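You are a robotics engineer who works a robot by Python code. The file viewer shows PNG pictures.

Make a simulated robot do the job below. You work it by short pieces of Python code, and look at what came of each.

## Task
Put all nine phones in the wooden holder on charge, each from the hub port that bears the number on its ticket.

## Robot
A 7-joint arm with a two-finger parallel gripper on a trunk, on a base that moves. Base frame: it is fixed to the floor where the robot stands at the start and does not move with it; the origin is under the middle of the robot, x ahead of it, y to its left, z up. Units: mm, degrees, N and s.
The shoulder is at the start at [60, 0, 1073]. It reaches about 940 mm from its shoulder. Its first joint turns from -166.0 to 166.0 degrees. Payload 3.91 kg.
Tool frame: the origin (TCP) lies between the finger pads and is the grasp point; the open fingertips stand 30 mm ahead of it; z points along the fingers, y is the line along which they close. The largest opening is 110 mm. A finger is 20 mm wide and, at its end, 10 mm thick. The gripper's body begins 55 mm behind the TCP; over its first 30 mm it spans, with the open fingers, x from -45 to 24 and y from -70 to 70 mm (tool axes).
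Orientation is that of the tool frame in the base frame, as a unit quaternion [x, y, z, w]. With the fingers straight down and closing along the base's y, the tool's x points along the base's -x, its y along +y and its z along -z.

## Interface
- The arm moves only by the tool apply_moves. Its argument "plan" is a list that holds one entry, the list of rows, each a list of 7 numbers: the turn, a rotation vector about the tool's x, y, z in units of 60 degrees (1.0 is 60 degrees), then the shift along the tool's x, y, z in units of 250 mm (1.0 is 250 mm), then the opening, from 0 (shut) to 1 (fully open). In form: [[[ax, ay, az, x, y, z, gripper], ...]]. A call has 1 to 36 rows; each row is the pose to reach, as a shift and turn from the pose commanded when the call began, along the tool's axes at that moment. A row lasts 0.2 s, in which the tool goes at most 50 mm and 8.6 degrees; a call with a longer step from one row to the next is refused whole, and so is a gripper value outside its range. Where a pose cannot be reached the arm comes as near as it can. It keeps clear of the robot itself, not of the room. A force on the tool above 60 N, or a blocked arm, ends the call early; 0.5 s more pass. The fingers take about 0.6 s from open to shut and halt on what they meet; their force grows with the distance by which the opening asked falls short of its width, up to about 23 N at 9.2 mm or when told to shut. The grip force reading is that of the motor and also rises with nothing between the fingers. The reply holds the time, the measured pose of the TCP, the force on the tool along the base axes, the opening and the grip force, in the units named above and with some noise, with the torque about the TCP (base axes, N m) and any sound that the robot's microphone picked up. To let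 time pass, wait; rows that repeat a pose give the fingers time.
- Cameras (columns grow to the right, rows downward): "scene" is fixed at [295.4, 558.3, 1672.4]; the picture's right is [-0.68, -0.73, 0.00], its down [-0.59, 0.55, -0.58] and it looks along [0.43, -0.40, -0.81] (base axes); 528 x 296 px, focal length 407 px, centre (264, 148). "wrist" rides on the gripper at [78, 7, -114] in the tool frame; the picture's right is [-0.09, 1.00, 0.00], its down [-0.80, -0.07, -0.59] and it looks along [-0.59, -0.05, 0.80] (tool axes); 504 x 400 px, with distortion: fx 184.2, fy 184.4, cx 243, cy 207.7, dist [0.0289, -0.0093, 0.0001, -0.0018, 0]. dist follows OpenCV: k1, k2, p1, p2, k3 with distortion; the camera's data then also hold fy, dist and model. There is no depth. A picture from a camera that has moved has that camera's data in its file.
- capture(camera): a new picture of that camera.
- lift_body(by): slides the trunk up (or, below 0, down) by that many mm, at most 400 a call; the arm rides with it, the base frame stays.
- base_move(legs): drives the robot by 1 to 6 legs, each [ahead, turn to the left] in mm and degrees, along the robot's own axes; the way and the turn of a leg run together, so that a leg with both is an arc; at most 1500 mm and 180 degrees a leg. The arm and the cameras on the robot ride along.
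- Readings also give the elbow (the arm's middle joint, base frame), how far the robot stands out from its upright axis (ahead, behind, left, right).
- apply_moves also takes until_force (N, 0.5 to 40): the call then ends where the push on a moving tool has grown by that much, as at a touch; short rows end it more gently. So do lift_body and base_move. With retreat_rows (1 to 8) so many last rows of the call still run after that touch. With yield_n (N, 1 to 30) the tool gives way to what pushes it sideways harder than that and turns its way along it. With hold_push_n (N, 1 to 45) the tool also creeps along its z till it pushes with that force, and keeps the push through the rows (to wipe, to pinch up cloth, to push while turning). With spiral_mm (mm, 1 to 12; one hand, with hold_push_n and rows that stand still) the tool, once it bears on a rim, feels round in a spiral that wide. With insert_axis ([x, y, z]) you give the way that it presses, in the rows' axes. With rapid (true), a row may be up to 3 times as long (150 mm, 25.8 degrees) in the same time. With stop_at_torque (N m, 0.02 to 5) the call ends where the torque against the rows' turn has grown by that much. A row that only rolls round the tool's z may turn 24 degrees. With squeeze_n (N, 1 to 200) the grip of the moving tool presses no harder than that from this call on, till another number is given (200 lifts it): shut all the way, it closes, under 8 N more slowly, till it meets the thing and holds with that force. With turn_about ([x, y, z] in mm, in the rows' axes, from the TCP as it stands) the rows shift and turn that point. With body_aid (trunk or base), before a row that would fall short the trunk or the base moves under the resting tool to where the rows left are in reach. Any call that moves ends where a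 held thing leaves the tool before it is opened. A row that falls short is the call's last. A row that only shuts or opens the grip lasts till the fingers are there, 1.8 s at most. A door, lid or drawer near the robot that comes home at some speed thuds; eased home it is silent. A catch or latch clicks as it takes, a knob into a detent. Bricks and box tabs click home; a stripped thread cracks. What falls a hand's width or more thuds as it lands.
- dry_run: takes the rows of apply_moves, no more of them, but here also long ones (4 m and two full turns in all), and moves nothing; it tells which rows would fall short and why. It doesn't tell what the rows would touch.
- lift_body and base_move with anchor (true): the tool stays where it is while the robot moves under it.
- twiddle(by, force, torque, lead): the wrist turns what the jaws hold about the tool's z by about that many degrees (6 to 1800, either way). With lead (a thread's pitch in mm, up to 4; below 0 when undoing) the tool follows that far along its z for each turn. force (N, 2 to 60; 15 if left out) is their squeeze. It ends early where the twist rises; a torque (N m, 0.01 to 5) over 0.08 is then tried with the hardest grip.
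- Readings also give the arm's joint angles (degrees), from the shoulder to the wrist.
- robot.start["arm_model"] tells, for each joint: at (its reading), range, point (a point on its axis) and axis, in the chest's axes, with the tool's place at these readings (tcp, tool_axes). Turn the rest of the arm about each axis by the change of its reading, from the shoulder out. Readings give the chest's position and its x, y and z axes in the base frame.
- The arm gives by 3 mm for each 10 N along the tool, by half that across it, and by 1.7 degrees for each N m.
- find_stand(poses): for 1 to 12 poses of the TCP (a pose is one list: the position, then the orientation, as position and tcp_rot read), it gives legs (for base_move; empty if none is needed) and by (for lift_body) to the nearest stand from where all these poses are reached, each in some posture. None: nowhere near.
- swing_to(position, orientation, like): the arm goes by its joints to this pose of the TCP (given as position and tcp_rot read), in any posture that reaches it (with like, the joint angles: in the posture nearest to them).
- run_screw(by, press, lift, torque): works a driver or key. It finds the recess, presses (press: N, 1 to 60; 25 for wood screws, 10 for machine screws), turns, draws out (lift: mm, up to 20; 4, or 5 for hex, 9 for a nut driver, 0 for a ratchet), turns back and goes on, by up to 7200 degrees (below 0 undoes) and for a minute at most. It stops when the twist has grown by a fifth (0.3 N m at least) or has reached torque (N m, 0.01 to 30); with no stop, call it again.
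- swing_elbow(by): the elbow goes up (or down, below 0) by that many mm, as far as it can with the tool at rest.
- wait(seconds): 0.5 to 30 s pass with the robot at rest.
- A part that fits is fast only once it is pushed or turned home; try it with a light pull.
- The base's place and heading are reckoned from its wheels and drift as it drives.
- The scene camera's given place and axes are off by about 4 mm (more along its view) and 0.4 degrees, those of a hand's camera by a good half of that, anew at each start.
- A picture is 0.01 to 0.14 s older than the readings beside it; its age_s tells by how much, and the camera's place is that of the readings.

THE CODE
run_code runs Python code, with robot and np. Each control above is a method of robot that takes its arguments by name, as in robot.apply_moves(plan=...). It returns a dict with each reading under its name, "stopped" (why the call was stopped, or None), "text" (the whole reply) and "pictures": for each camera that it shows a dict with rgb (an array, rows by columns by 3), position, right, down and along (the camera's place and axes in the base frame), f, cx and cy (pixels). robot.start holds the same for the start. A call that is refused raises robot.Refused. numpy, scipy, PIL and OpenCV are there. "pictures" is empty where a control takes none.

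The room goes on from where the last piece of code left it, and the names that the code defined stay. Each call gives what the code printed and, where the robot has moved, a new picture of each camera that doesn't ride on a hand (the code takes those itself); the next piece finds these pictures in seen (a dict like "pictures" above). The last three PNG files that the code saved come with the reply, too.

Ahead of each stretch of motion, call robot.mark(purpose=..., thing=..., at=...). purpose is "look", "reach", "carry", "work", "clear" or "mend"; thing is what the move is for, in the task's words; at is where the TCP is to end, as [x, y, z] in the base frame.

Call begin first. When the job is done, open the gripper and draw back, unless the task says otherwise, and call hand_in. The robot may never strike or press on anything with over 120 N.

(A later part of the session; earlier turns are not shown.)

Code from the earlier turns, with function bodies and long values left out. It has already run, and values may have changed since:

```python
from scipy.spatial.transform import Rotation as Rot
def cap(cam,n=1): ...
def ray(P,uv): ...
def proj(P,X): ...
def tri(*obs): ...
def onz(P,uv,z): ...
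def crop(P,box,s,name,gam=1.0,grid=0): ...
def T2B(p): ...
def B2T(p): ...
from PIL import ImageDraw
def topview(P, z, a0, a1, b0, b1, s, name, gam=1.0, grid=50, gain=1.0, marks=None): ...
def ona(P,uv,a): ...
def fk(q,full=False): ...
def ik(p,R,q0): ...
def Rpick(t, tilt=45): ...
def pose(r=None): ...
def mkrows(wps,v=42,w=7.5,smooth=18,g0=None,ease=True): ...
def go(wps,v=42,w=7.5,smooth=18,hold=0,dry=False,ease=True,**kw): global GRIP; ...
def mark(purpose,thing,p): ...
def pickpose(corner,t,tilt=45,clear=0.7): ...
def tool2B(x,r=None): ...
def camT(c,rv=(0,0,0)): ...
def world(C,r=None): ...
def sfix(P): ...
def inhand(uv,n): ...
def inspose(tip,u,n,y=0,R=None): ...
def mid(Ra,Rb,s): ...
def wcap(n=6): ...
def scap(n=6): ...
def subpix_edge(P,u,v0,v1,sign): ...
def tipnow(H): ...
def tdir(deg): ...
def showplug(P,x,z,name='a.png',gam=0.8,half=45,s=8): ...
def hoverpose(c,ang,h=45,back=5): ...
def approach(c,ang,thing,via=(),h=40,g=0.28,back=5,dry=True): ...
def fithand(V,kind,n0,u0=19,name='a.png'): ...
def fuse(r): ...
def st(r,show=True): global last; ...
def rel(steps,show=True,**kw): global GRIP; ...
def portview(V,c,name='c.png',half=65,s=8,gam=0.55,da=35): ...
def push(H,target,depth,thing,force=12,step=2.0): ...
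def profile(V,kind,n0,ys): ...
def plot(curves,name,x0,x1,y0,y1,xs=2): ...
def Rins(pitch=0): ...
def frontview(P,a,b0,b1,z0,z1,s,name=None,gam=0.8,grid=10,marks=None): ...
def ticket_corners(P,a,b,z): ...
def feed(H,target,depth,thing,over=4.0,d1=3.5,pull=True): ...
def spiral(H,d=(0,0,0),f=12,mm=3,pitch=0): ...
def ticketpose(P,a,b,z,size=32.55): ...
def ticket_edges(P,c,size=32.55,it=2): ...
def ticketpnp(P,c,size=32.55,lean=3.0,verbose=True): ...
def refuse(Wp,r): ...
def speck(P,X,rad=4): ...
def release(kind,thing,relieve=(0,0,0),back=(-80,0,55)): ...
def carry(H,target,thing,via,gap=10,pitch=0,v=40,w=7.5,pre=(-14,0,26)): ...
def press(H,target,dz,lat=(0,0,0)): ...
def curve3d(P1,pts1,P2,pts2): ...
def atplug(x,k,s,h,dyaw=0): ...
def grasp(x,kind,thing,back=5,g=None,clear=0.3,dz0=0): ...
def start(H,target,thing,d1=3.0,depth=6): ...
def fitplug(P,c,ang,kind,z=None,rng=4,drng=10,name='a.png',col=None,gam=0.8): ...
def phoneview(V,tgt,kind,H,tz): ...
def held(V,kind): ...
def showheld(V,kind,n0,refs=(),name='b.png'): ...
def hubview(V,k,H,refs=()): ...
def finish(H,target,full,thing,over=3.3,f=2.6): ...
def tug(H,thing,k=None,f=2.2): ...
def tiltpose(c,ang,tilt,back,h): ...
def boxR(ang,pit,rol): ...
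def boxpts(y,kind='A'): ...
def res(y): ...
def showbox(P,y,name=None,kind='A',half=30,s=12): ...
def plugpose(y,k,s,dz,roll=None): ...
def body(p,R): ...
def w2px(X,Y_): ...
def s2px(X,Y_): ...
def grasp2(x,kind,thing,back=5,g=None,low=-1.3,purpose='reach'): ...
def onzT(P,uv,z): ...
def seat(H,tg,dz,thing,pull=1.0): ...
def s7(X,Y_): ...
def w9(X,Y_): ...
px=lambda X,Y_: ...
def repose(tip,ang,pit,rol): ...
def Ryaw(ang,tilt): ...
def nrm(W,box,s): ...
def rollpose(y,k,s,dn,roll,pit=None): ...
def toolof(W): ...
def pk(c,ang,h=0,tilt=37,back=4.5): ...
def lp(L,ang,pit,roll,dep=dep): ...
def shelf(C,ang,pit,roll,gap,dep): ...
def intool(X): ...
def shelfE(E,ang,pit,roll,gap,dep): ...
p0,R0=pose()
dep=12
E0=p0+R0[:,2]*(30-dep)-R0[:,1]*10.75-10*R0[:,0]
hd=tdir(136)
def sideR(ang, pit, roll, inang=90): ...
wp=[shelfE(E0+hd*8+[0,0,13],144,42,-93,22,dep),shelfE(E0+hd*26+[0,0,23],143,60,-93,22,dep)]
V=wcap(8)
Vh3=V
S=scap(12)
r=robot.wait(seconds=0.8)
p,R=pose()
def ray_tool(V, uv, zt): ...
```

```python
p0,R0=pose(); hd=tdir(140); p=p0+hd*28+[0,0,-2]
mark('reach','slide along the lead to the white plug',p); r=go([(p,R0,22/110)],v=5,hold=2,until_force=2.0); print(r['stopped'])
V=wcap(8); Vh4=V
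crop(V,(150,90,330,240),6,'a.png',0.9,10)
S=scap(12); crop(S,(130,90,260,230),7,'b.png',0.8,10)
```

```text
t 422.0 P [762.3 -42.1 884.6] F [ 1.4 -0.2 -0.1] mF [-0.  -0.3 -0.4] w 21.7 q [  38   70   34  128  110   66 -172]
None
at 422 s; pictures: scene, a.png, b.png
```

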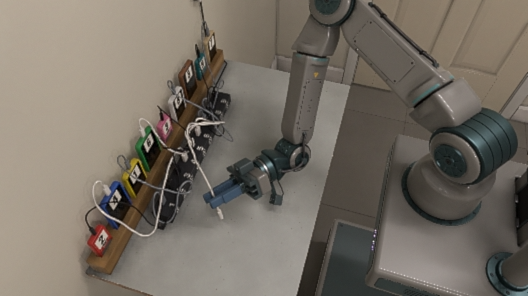

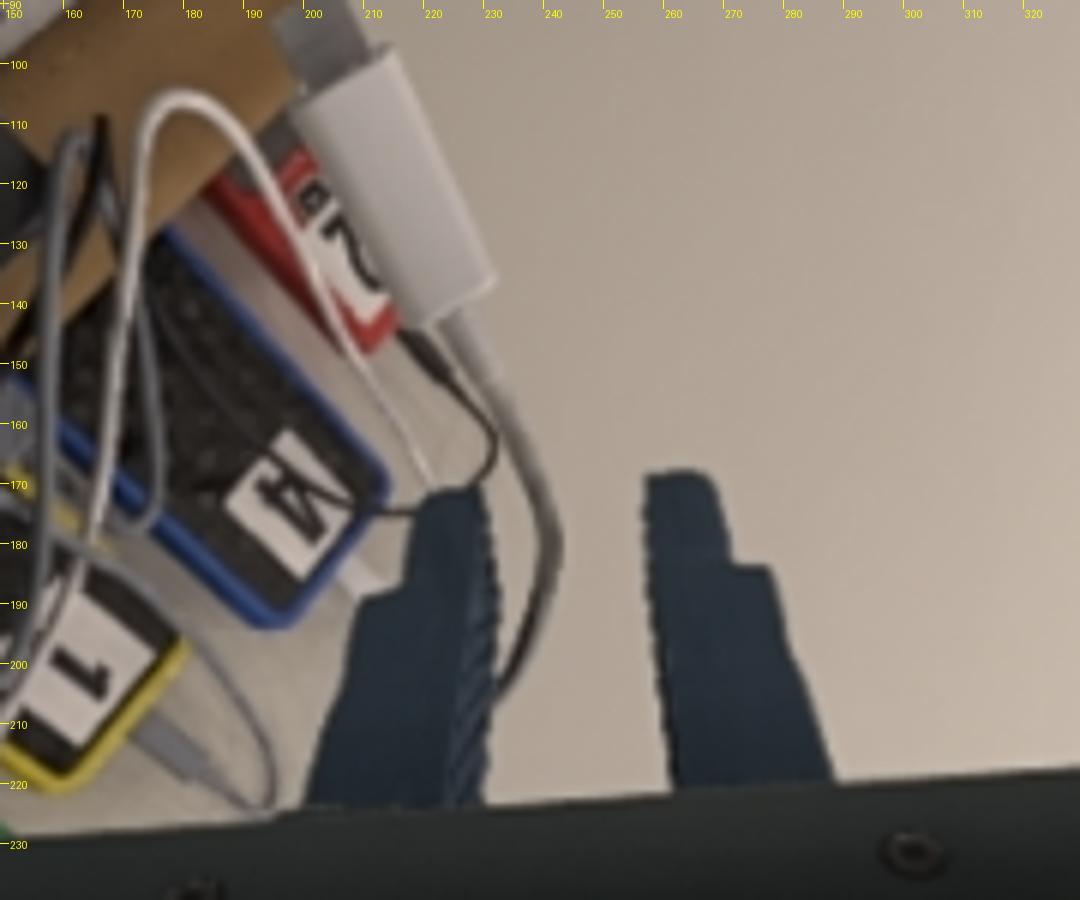

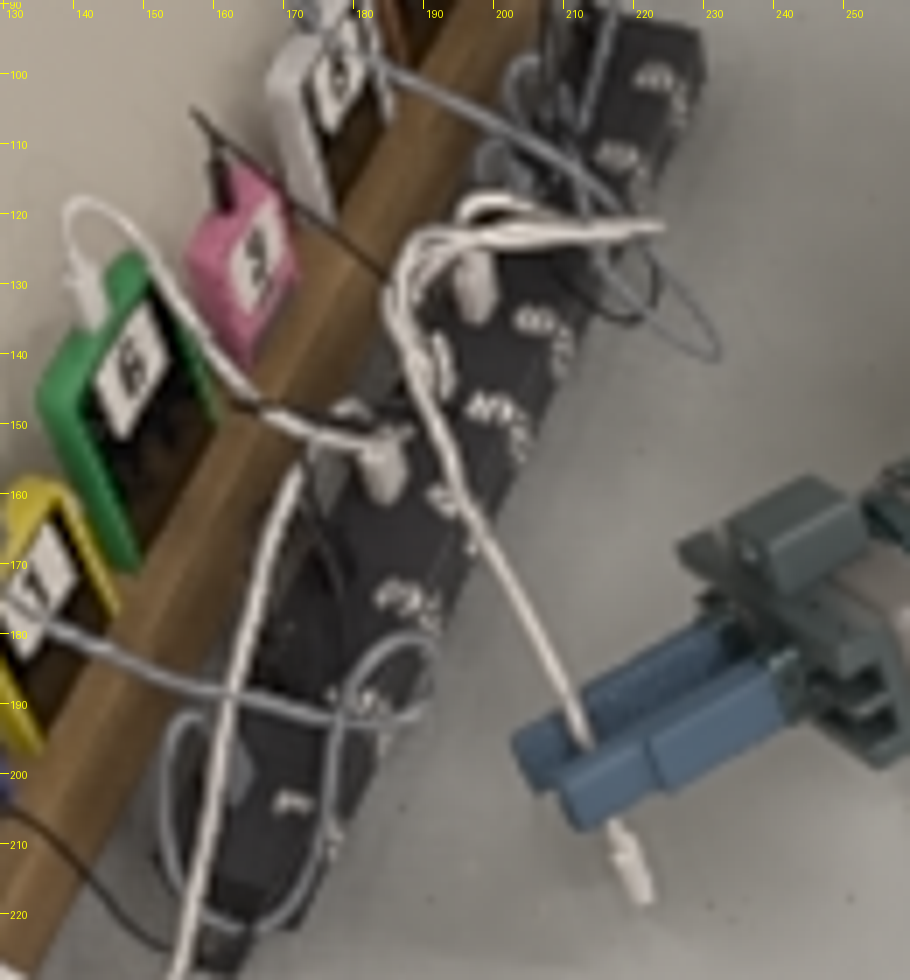

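```python
p0,R0=pose(); hd=tdir(136); p=p0+hd*28+[0,0,-2]
r=go([(p,R0,22/110)],v=5,dry=True)
mark('reach','slide along the lead to the white plug',p); r=go([(p,R0,22/110)],v=5,hold=2,until_force=2.0); print(r['stopped'])
V=wcap(8); Vh5=V
crop(V,(150,90,330,240),6,'a.png',0.9,10)
S=scap(12); crop(S,(130,90,260,240),7,'b.png',0.8,10)
```

```text
8 every row is in reach
t 424.2 P [742.1 -22.6 882.5] F [-0.  -0.4 -0.6] mF [ 0.9 -0.1  0.4] w 21.7 q [  26   66   24  131  115   79 -172]
None
at 424 s; pictures: scene, a.png, b.png
```

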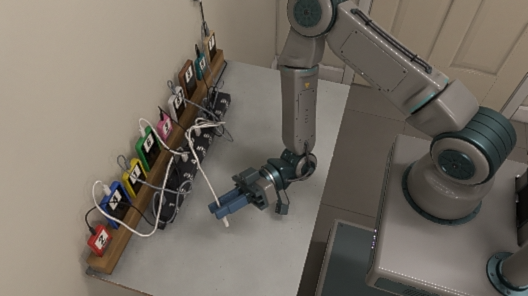

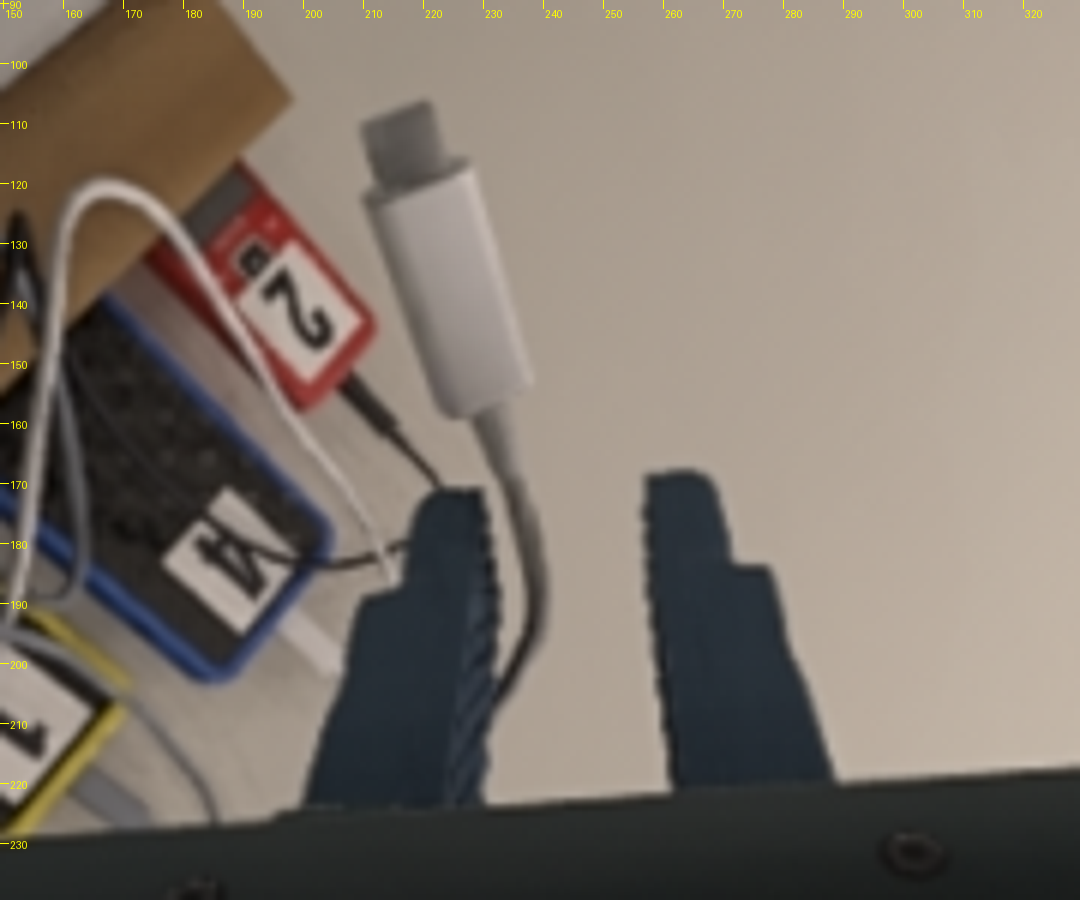

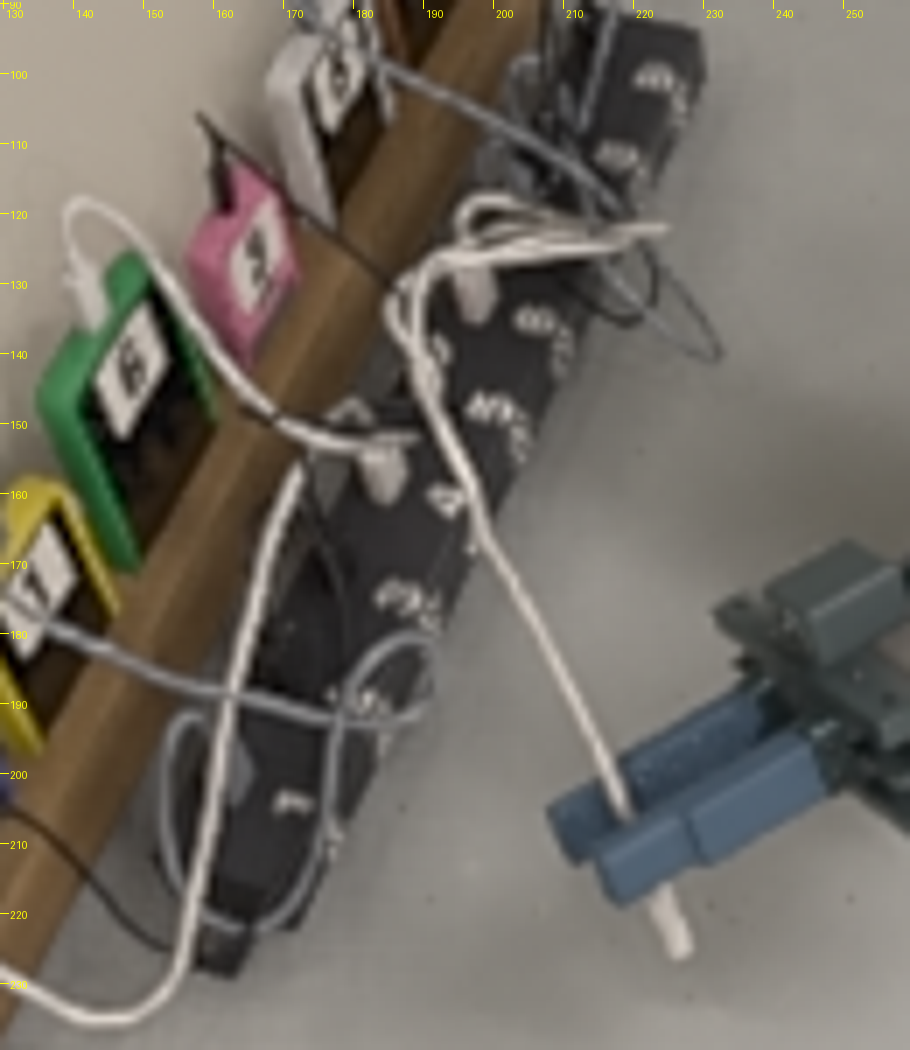

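```python
p0,R0=pose(); dep=17; E0=p0+R0[:,2]*(30-dep)-R0[:,1]*10.85-10*R0[:,0]; hd=tdir(137)
wp=[shelfE(E0+hd*10+[0,0,4],143,70,-92,22,dep),shelfE(E0+hd*24+[0,0,4],143,70,-92,22,dep)]
for p,R,_ in wp: print(p.round(),'cam',(p+R@[78,7,-114]).round())
r=go(wp,v=5,w=4,smooth=8,dry=True)
mark('reach','slide along the lead to the white plug',wp[-1][0]); r=go(wp,v=5,w=4,smooth=8,hold=2,until_force=2.2); print(r['stopped'])
V=wcap(8); Vh6=V
crop(V,(180,110,310,240),7,'a.png',0.9,10)
S=scap(12); crop(S,(130,90,270,250),6,'b.png',0.8,10)
```

```text
[735. -16. 884.] cam [642. -85. 809.]
[725.  -7. 884.] cam [631. -76. 809.]
7 every row is in reach
t 426.2 P [725.   -7.5 884.7] F [ 0.9 -0.  -0.2] mF [ 1.1 -0.8 -0.1] w 21.8 q [  -2   61    1  134  127  100 -172]
None
at 426 s; pictures: scene, a.png, b.png
```

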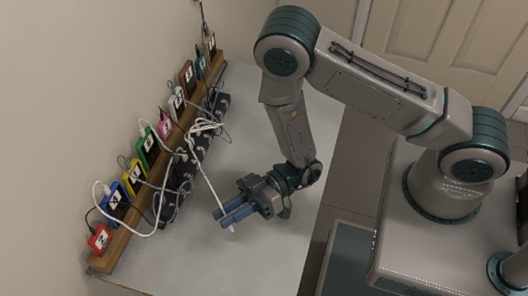

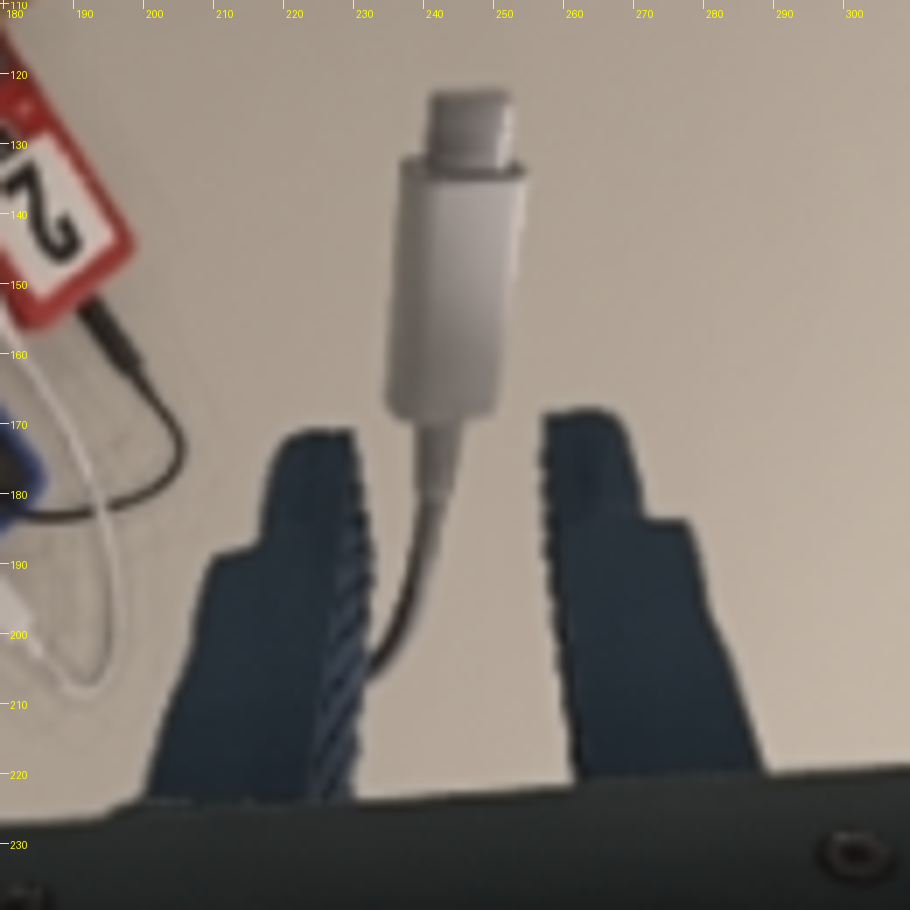

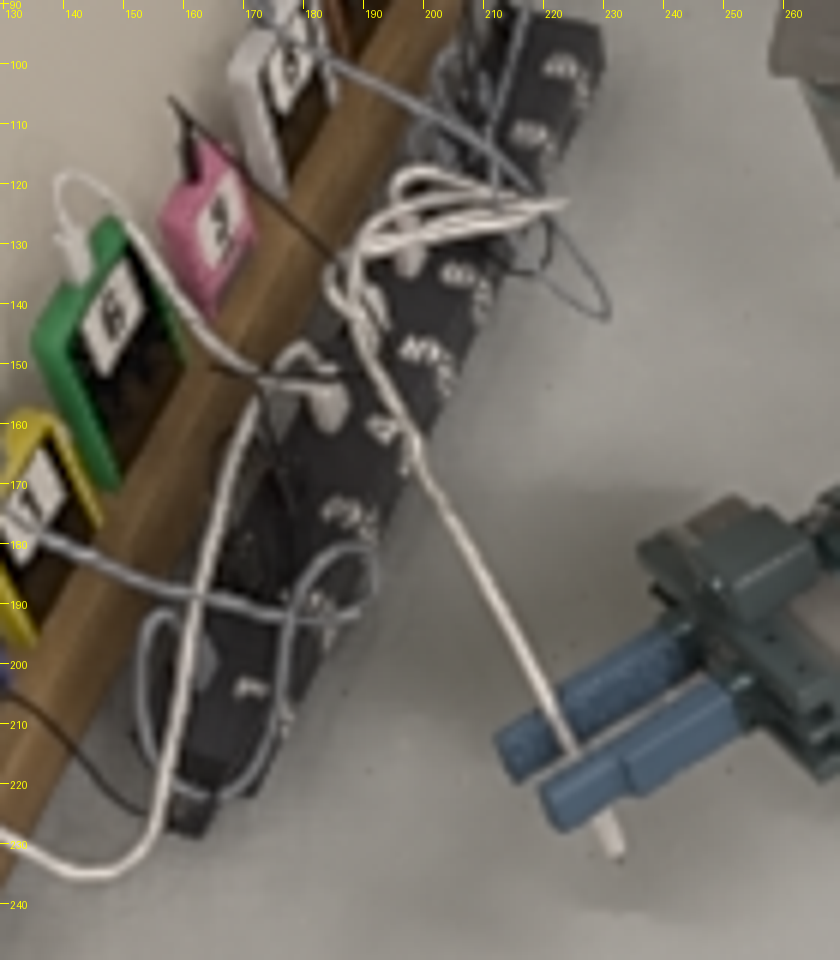

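```python
p,R=pose()
for zt in (6,10,14,18):
    f=ray_tool(Vh6,(245.3,133.5),zt); q=ray_tool(Vh6,(242.2,168.0),zt); w2=np.linalg.norm(ray_tool(Vh6,(236.8,134),zt)-ray_tool(Vh6,(254.3,135),zt))
    print(zt,f,q,'len %.1f w %.1f'%(np.linalg.norm(f-q),w2))
X,e=tri((S,(232.2,231.3)),(Vh6,(245.3,133.5))); print(intool(B2T(X)),e)
# where the lead crosses the lower finger's back edge in the scene picture
for zt in (30,20,14,10,5): print(zt,proj(S,T2B(np.array([p+R@[-10,-10.85,zt]])))[0].round(1))
crop(S,(205,190,250,240),20,'a.png',0.8,5)
print(last['text'])
p0,R0=pose(); r=go([(p0+tdir(135)*30,R0,0.2)],v=5,dry=True)
```

```text
6 [44.7  4.4  6. ] [21.6  0.3  6. ] len 23.4 w 11.1
10 [43.7  4.3 10. ] [19.8  0.1 10. ] len 24.2 w 11.5
14 [42.6  4.3 14. ] [18.  -0.1 14. ] len 25.0 w 11.9
18 [41.6  4.2 18. ] [16.2 -0.3 18. ] len 25.7 w 12.2
[44.2  4.1  7.1] [array([0.1, 0.1]), array([-0.3,  0.4])]
30 [213.9 216.2]
20 [217.9 213.8]
14 [220.3 212.3]
10 [221.9 211.3]
5 [223.9 210.1]
time_s: 426.2
position: [639.8, 341.2, 883.8]
tcp_rot: [-0.358, 0.595, 0.559, 0.453]
contact_force: [0.8, 0.4, -0.2]
mean force: [1.32, -0.2, -0.11]
wrist_torque: [0.01, 0.01, -0.01]
grip_width: 21.8
gripper_force: 0.2
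joint angles: [-1.6, 61.0, 0.8, 134.0, 126.6, 100.5, -172.4]
elbow: [657.4, 160.3, 1225.0]
joints allow a turn about the tool's z of: [360.0, -10.0]
trunk travel left (down, up): [-518.0, 92.0]
robot x, y, heading: [299.8, -39.9, 27.4]
stands out: [513.0, 250.0, 258.0, 258.0]
chest position: [300.7, -38.9, 1075.1]
chest axes: [[0.8852, 0.4652, -0.0001], [-0.4652, 0.8852, -0.0001], [0.0001, 0.0001, 1.0]]
8 every row is in reach
at 426 s; pictures: scene, a.png
```

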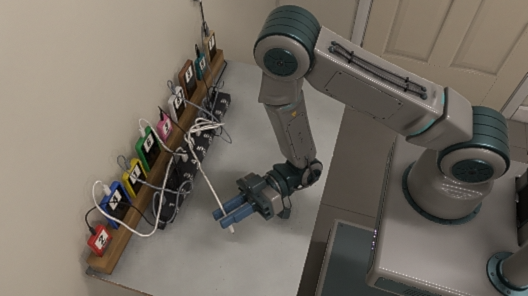

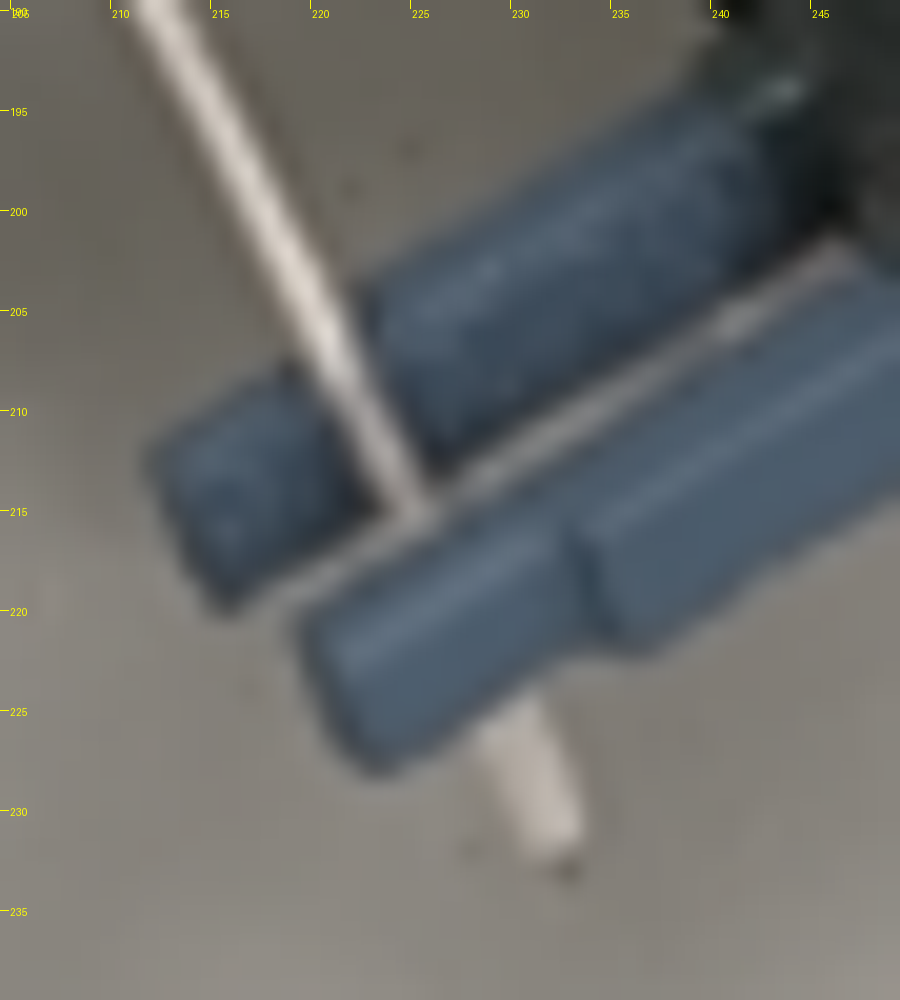

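```python
p0,R0=pose(); dep=21; E0=p0+R0[:,2]*(30-dep)-R0[:,1]*10.85-10*R0[:,0]; hd=tdir(134)
wp=[shelfE(E0+hd*6+[0,0,-2],134,66,-91,22,dep),shelfE(E0+hd*22+[0,0,-5],132,62,-90,22,dep)]
for p,R,_ in wp: print(p.round(),'cam',(p+R@[78,7,-114]).round())
r=go(wp,v=5,w=4,smooth=8,dry=True)
if 'every row' in r['text']:
    mark('reach','slide along the lead to the white plug',wp[-1][0]); r=go(wp,v=5,w=4,smooth=8,hold=2,until_force=2.2); print(r['stopped'])
V=wcap(8); Vh7=V
crop(V,(180,110,310,240),7,'a.png',0.9,10)
S=scap(12); crop(S,(130,90,280,260),6,'b.png',0.8,10)
```

```text
[721.  -0. 884.] cam [613. -51. 814.]
[710.  12. 882.] cam [596. -33. 816.]
8 every row is in reach
t 428.4 P [710.2  12.4 881.8] F [ 0.7 -0.5  0.2] mF [ 0.8 -0.3  0.3] w 21.8 q [  -3   62    9  140  143  103 -172]
None
at 428 s; pictures: scene, a.png, b.png
```

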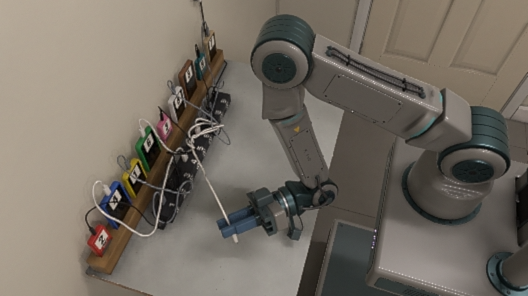

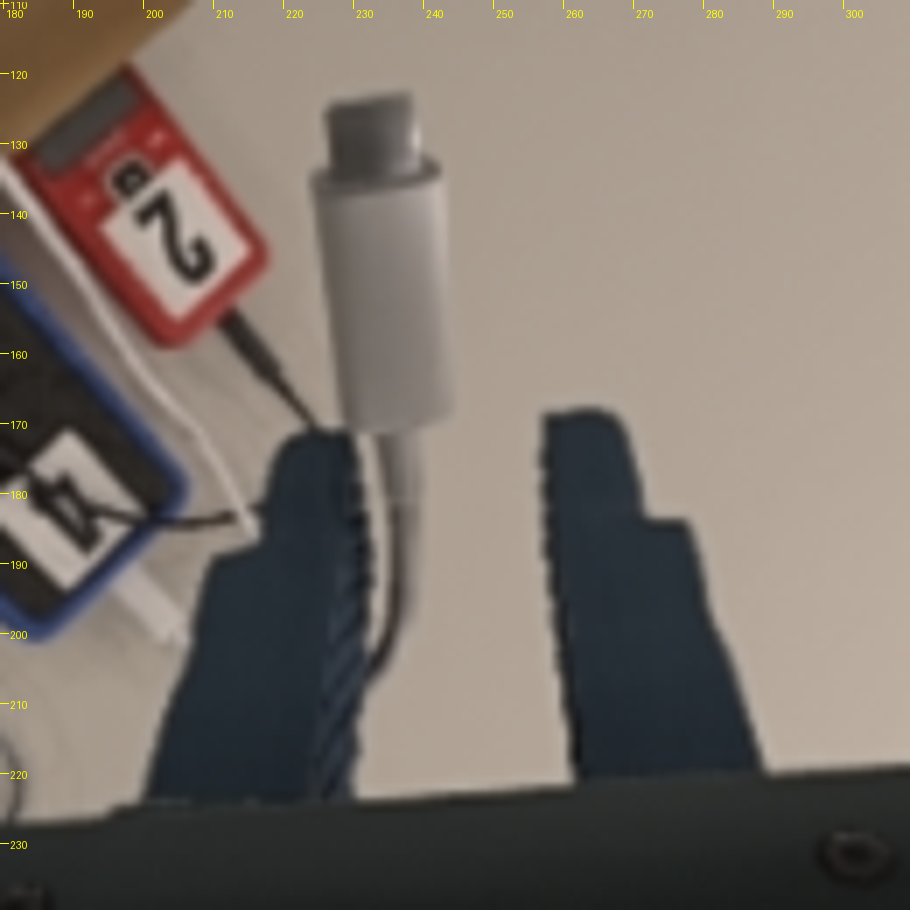

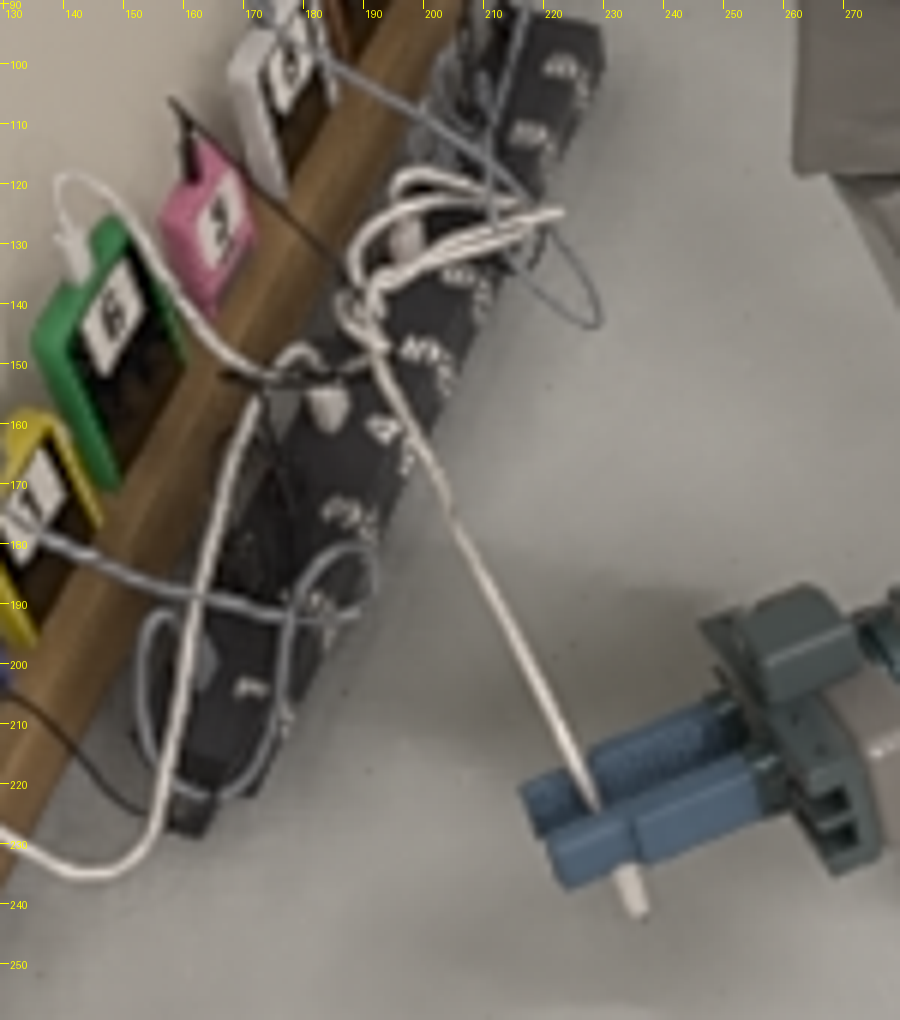

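```python
p0,R0=pose(); dep=21; E0=p0+R0[:,2]*(30-dep)-R0[:,1]*10.85-10*R0[:,0]; hd=tdir(134)
wp=[shelfE(E0+hd*2+[0,0,-14],132,32,-90,22,dep)]
for p,R,_ in wp:
    B=np.array([p+R@[x_,y_,z_] for z_ in(-55,-100) for x_,y_ in[(-25,-58),(-25,58),(24,58),(24,-58),(-45,25),(-45,-25)]]); print(p.round(),'low body %.0f'%B[:,2].min(),'cam',(p+R@[78,7,-114]).round())
r=go(wp,v=5,w=5,dry=True)
if 'every row' in r['text']:
    mark('reach','slide along the lead to the white plug',wp[-1][0]); r=go(wp,v=5,w=5,hold=2); print(r['stopped'])
V=wcap(8); Vh8=V
crop(V,(180,110,310,240),7,'a.png',0.9,10)
S=scap(12); crop(S,(130,90,280,260),6,'b.png',0.8,10)
```

```text
[709.  14. 876.] low body 814 cam [577. -11. 840.]
8 every row is in reach
t 430.5 P [708.6  14.1 875.3] F [-0.3 -0.1  0.1] mF [ 0.2 -0.8  0.1] w 21.7 q [   5   65   16  140  141   99 -149]
None
at 431 s; pictures: scene, a.png, b.png
```

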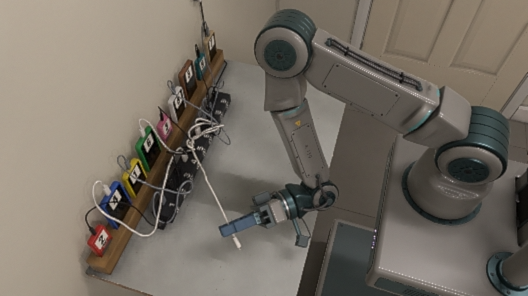

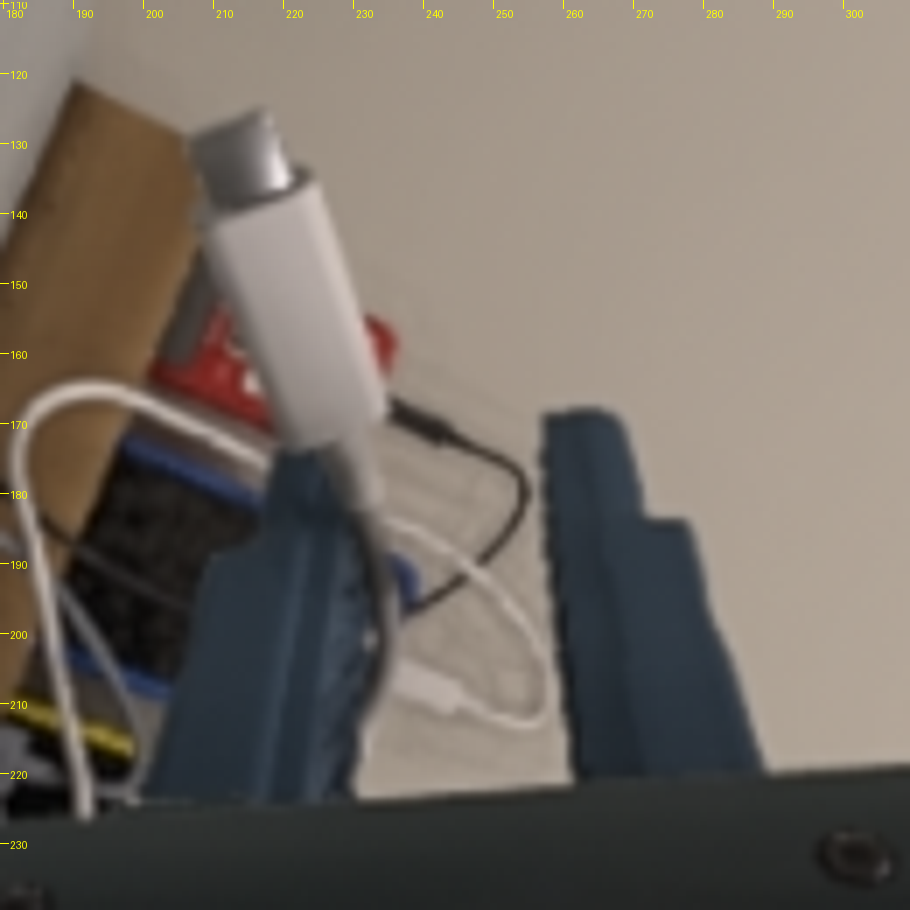

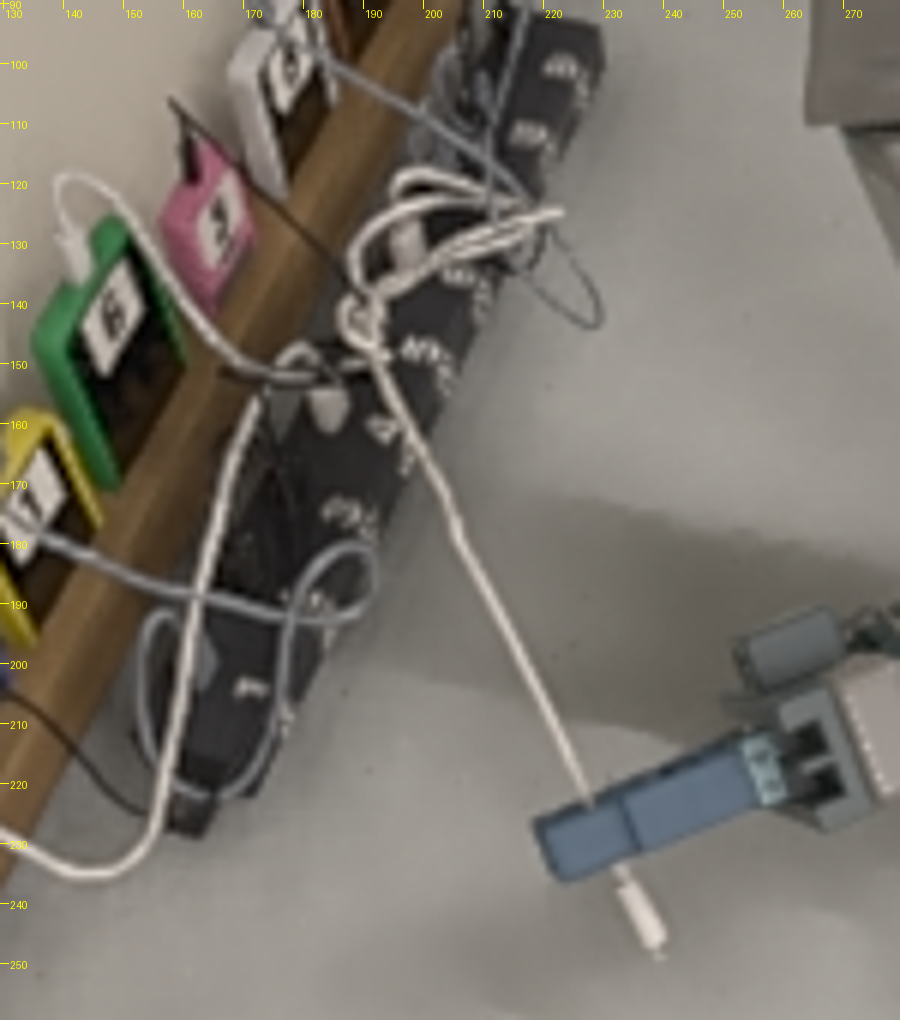

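```python
p0,R0=pose(); dep=21; E0=p0+R0[:,2]*(30-dep)-R0[:,1]*10.85-10*R0[:,0]; hd=tdir(128); print(E0)
wp=[shelfE(E0+hd*14+[0,0,-14],132,8,-90,22,dep)]
for p,R,_ in wp:
    B=np.array([p+R@[x_,y_,z_] for z_ in(-55,-100) for x_,y_ in[(-25,-58),(-25,58),(24,58),(24,-58),(-45,25),(-45,-25)]]); print(p.round(),'low body %.0f'%B[:,2].min(),'cam',(p+R@[78,7,-114]).round())
r=go(wp,v=5,w=5,dry=True)
if 'every row' in r['text']:
    mark('reach','slide along the lead to the white plug',wp[-1][0]); r=go(wp,v=5,w=5,hold=2,until_force=2.5); print(r['stopped'])
V=wcap(8); Vh9=V
crop(V,(180,110,310,240),7,'a.png',0.9,10)
S=scap(12); crop(S,(130,90,280,270),6,'b.png',0.8,10)
```

```text
[724.8   9.5 871.4]
[702.  23. 867.] low body 806 cam [565.   5. 863.]
7 every row is in reach
t 432.5 P [701.7  22.4 867.8] F [ 0.  -0.4  0.1] mF [ 0.6 -0.4  0.1] w 21.5 q [  10   69   22  139  138   96 -131]
None
at 433 s; pictures: scene, a.png, b.png
```

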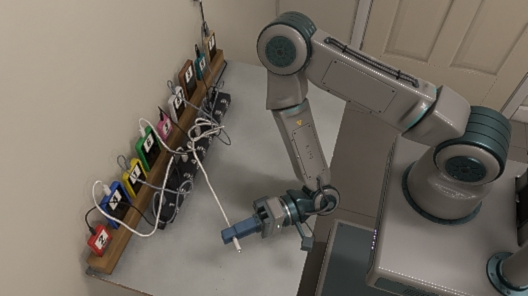

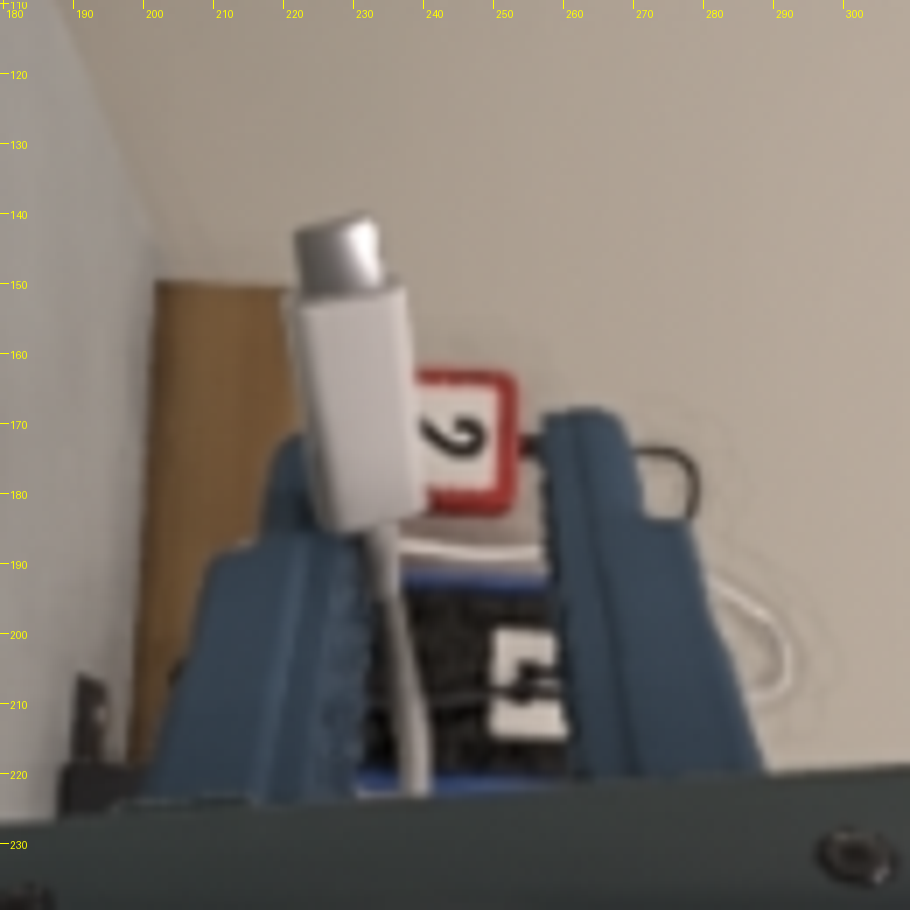

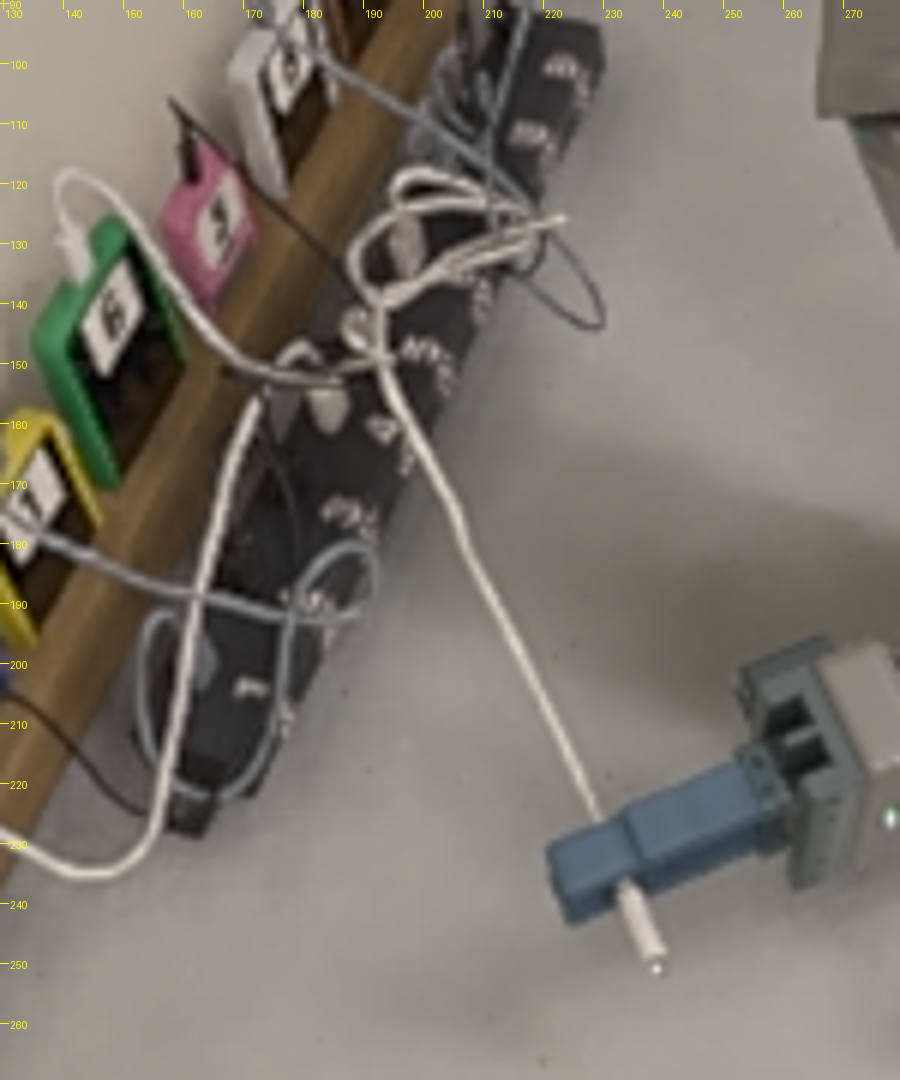

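```python
p0,R0=pose(); dep=21; E0=p0+R0[:,2]*(30-dep)-R0[:,1]*10.75-10*R0[:,0]; hd=tdir(130); print(E0)
wp=[shelfE(E0-hd*14+[0,0,8],132,25,-90,22,dep),shelfE(E0-hd*18+[0,0,21],132,57,-90,24,dep)]
for p,R,_ in wp:
    B=np.array([p+R@[x_,y_,z_] for z_ in(-55,-100) for x_,y_ in[(-25,-58),(-25,58),(24,58),(24,-58),(-45,25),(-45,-25)]]); print(p.round(),'low body %.0f'%B[:,2].min(),'cam',(p+R@[78,7,-114]).round())
r=go(wp,v=7,w=6,smooth=8,dry=True)
if 'every row' in r['text']:
    mark('reach','slide along the lead to the white plug',wp[-1][0]); r=go(wp,v=7,w=6,smooth=8,hold=2); print(r['stopped'])
V=wcap(8); Vh10=V
crop(V,(180,110,310,240),7,'a.png',0.9,10)
S=scap(12); crop(S,(130,90,280,270),6,'b.png',0.8,10)
```

```text
[716.   20.  858.6]
[709.  13. 872.] low body 810 cam [575.  -8. 846.]
[711.  12. 878.] low body 826 cam [593. -29. 816.]
10 every row is in reach
t 435.0 P [711.   11.8 877. ] F [-0.   0.1 -0.1] mF [ 0.1 -0.2 -0.3] w 23.8 q [  -2   63    9  140  143  103 -167]
None
at 435 s; pictures: scene, a.png, b.png
```

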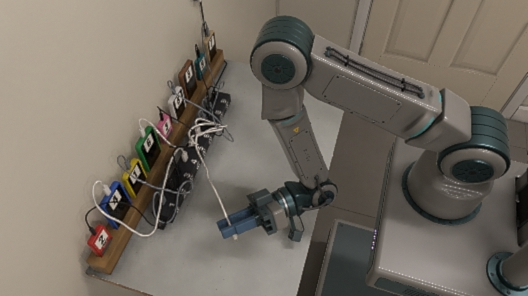

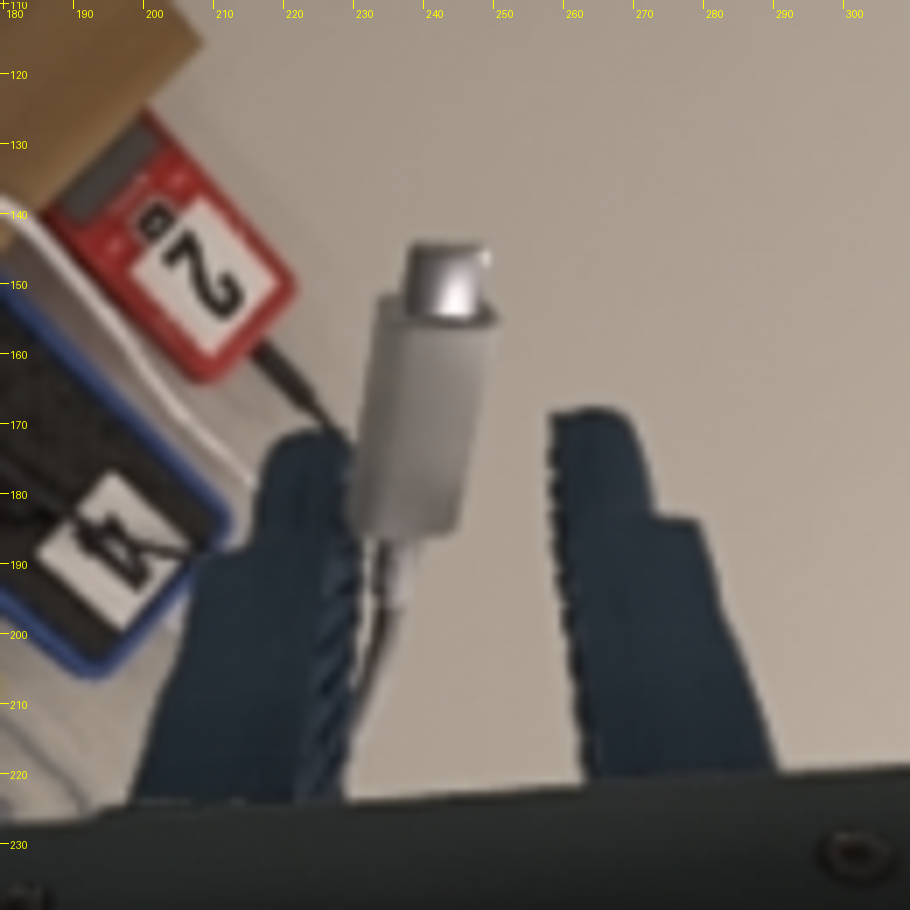

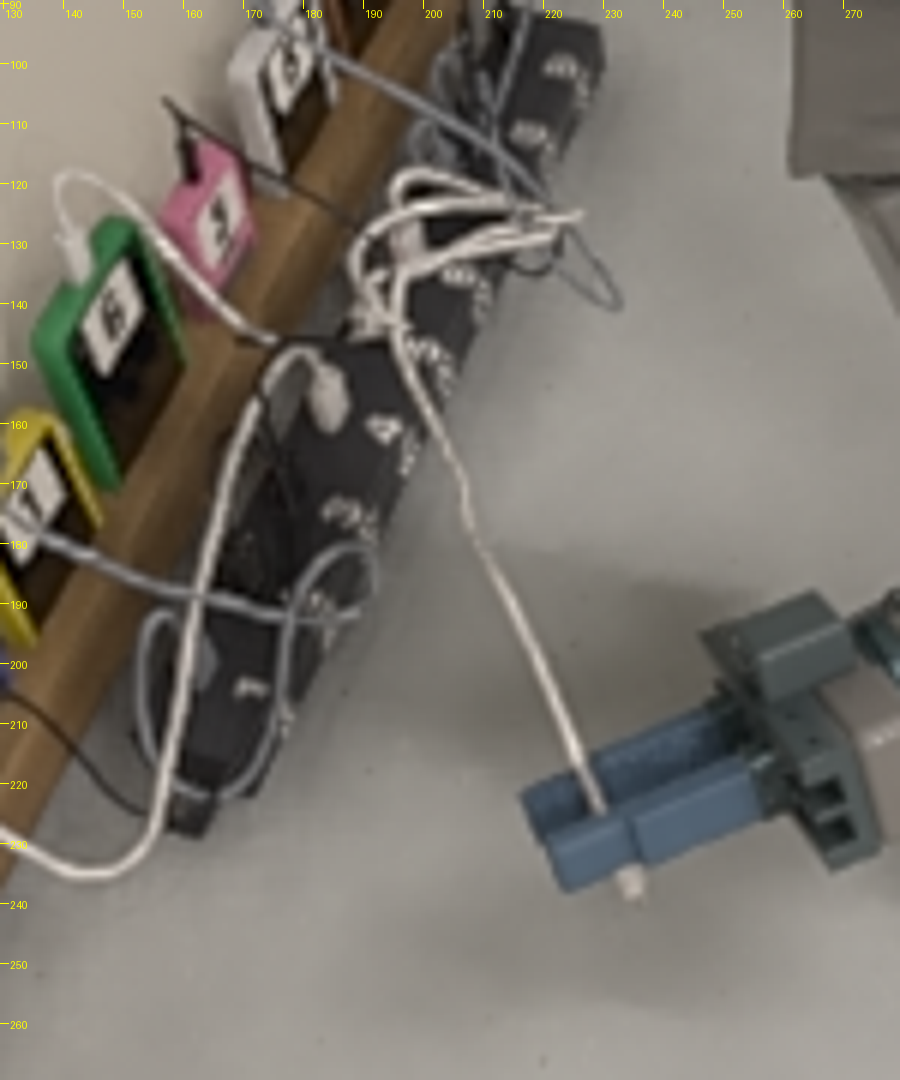

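```python
def overlay(V,gap,box=(205,130,285,230),s=10,zs=(8,)):
    p,R=pose(); I=crop(V,box,s,None,0.8,10); D=ImageDraw.Draw(I)
    def px(q): return (proj(V,T2B(np.array([p+R@np.array(k,float) for k in q])))-box[:2]+.5)*s
    for sg in(-1,1):
        y=sg*gap/2
        for ln,col in[([(10,y,30),(10,y,-10)],'red'),([(-10,y,30),(-10,y,0)],'cyan')]+[([(10,y,z),(-10,y,z)],'yellow') for z in zs]:
            D.line([tuple(k) for k in px(ln)],fill=col)
    return I
overlay(Vh10,23.8).save('a.png')
p,R=pose()
for zt in (4,8,12):
    f=ray_tool(Vh10,(241.8,153.5),zt); q=ray_tool(Vh10,(236.8,184.5),zt); print(zt,f,q,np.linalg.norm(f-q), ray_tool(Vh10,(229,183),zt))
X,e=tri((S,(234.7,238.3)),(Vh10,(241.8,153.5))); print(intool(B2T(X)),e)
```

```text
4 [32.8  1.   4. ] [ 9.9 -4.8  4. ] 23.707379424575915 [ 11.6 -10.4   4. ]
8 [31.4  0.9  8. ] [ 7.6 -5.2  8. ] 24.497214771314766 [  9.4 -11.    8. ]
12 [29.9  0.7 12. ] [ 5.4 -5.6 12. ] 25.287050118053592 [  7.3 -11.5  12. ]
[31.4  0.3  4.6] [array([0.1, 0.6]), array([-0.9,  1.9])]
at 435 s; pictures: a.png
```

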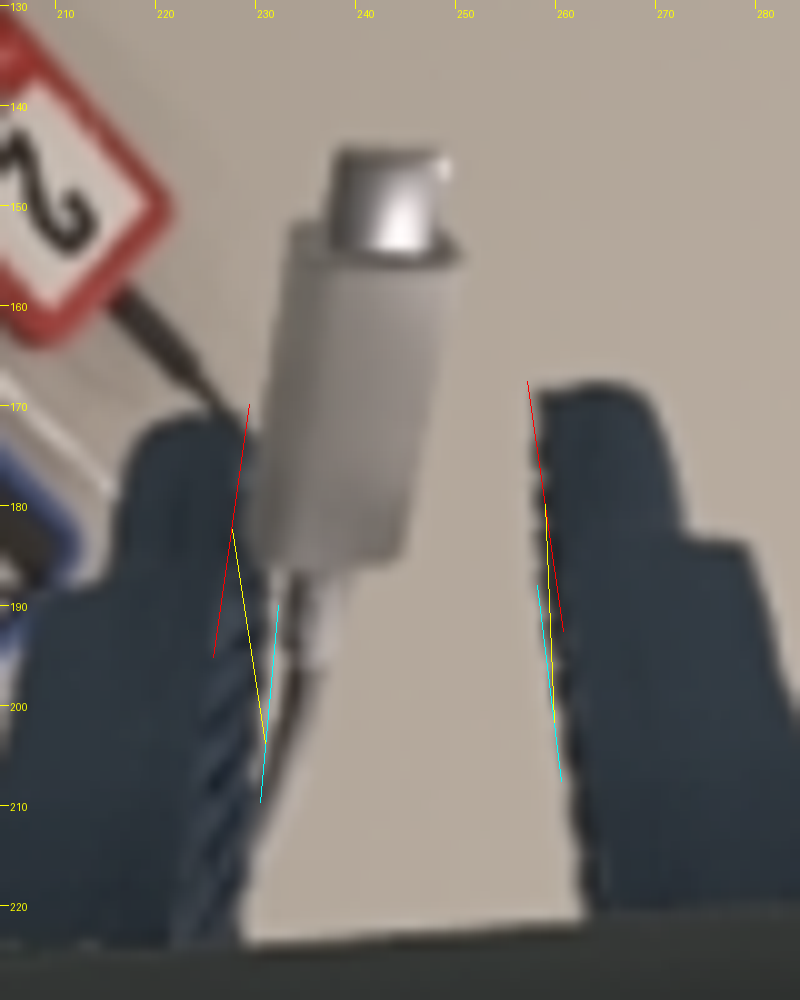

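```python
p0,R0=pose(); dep=22; E0=p0+R0[:,2]*(30-dep)-R0[:,1]*11.9-10*R0[:,0]; hd=tdir(126); print(E0)
for ang in (120,124,128):
    wp=[shelfE(E0+hd*8,ang+2,60,-89,24,dep),shelfE(E0+hd*27,ang,60,-88,24,dep)]
    r=go(wp,v=5,w=5,smooth=8,dry=True)
    if 'every row' in r['text']: break
for p,R,_ in wp: print(ang,p.round(),'cam',(p+R@[78,7,-114]).round())
if 'every row' in r['text']:
    mark('reach','slide along the lead to the white plug',wp[-1][0]); r=go(wp,v=5,w=5,smooth=8,hold=2,until_force=2.5); print(r['stopped'])
V=wcap(8); Vh11=V
overlay(V,23.8).save('a.png')
S=scap(12); crop(S,(130,90,280,270),6,'b.png',0.8,10)
```

```text
[727.3   5.8 878.9]
8 every row is in reach
120 [708.  21. 876.] cam [586.  -2. 814.]
120 [697.  37. 877.] cam [574.  18. 816.]
t 437.4 P [697.3  34.5 877.4] F [ 0.3 -0.4 -0.7] mF [ 0.7 -0.3 -0.1] w 23.9 q [  -7   66   18  142  164  110 -173]
None
at 437 s; pictures: scene, a.png, b.png
```

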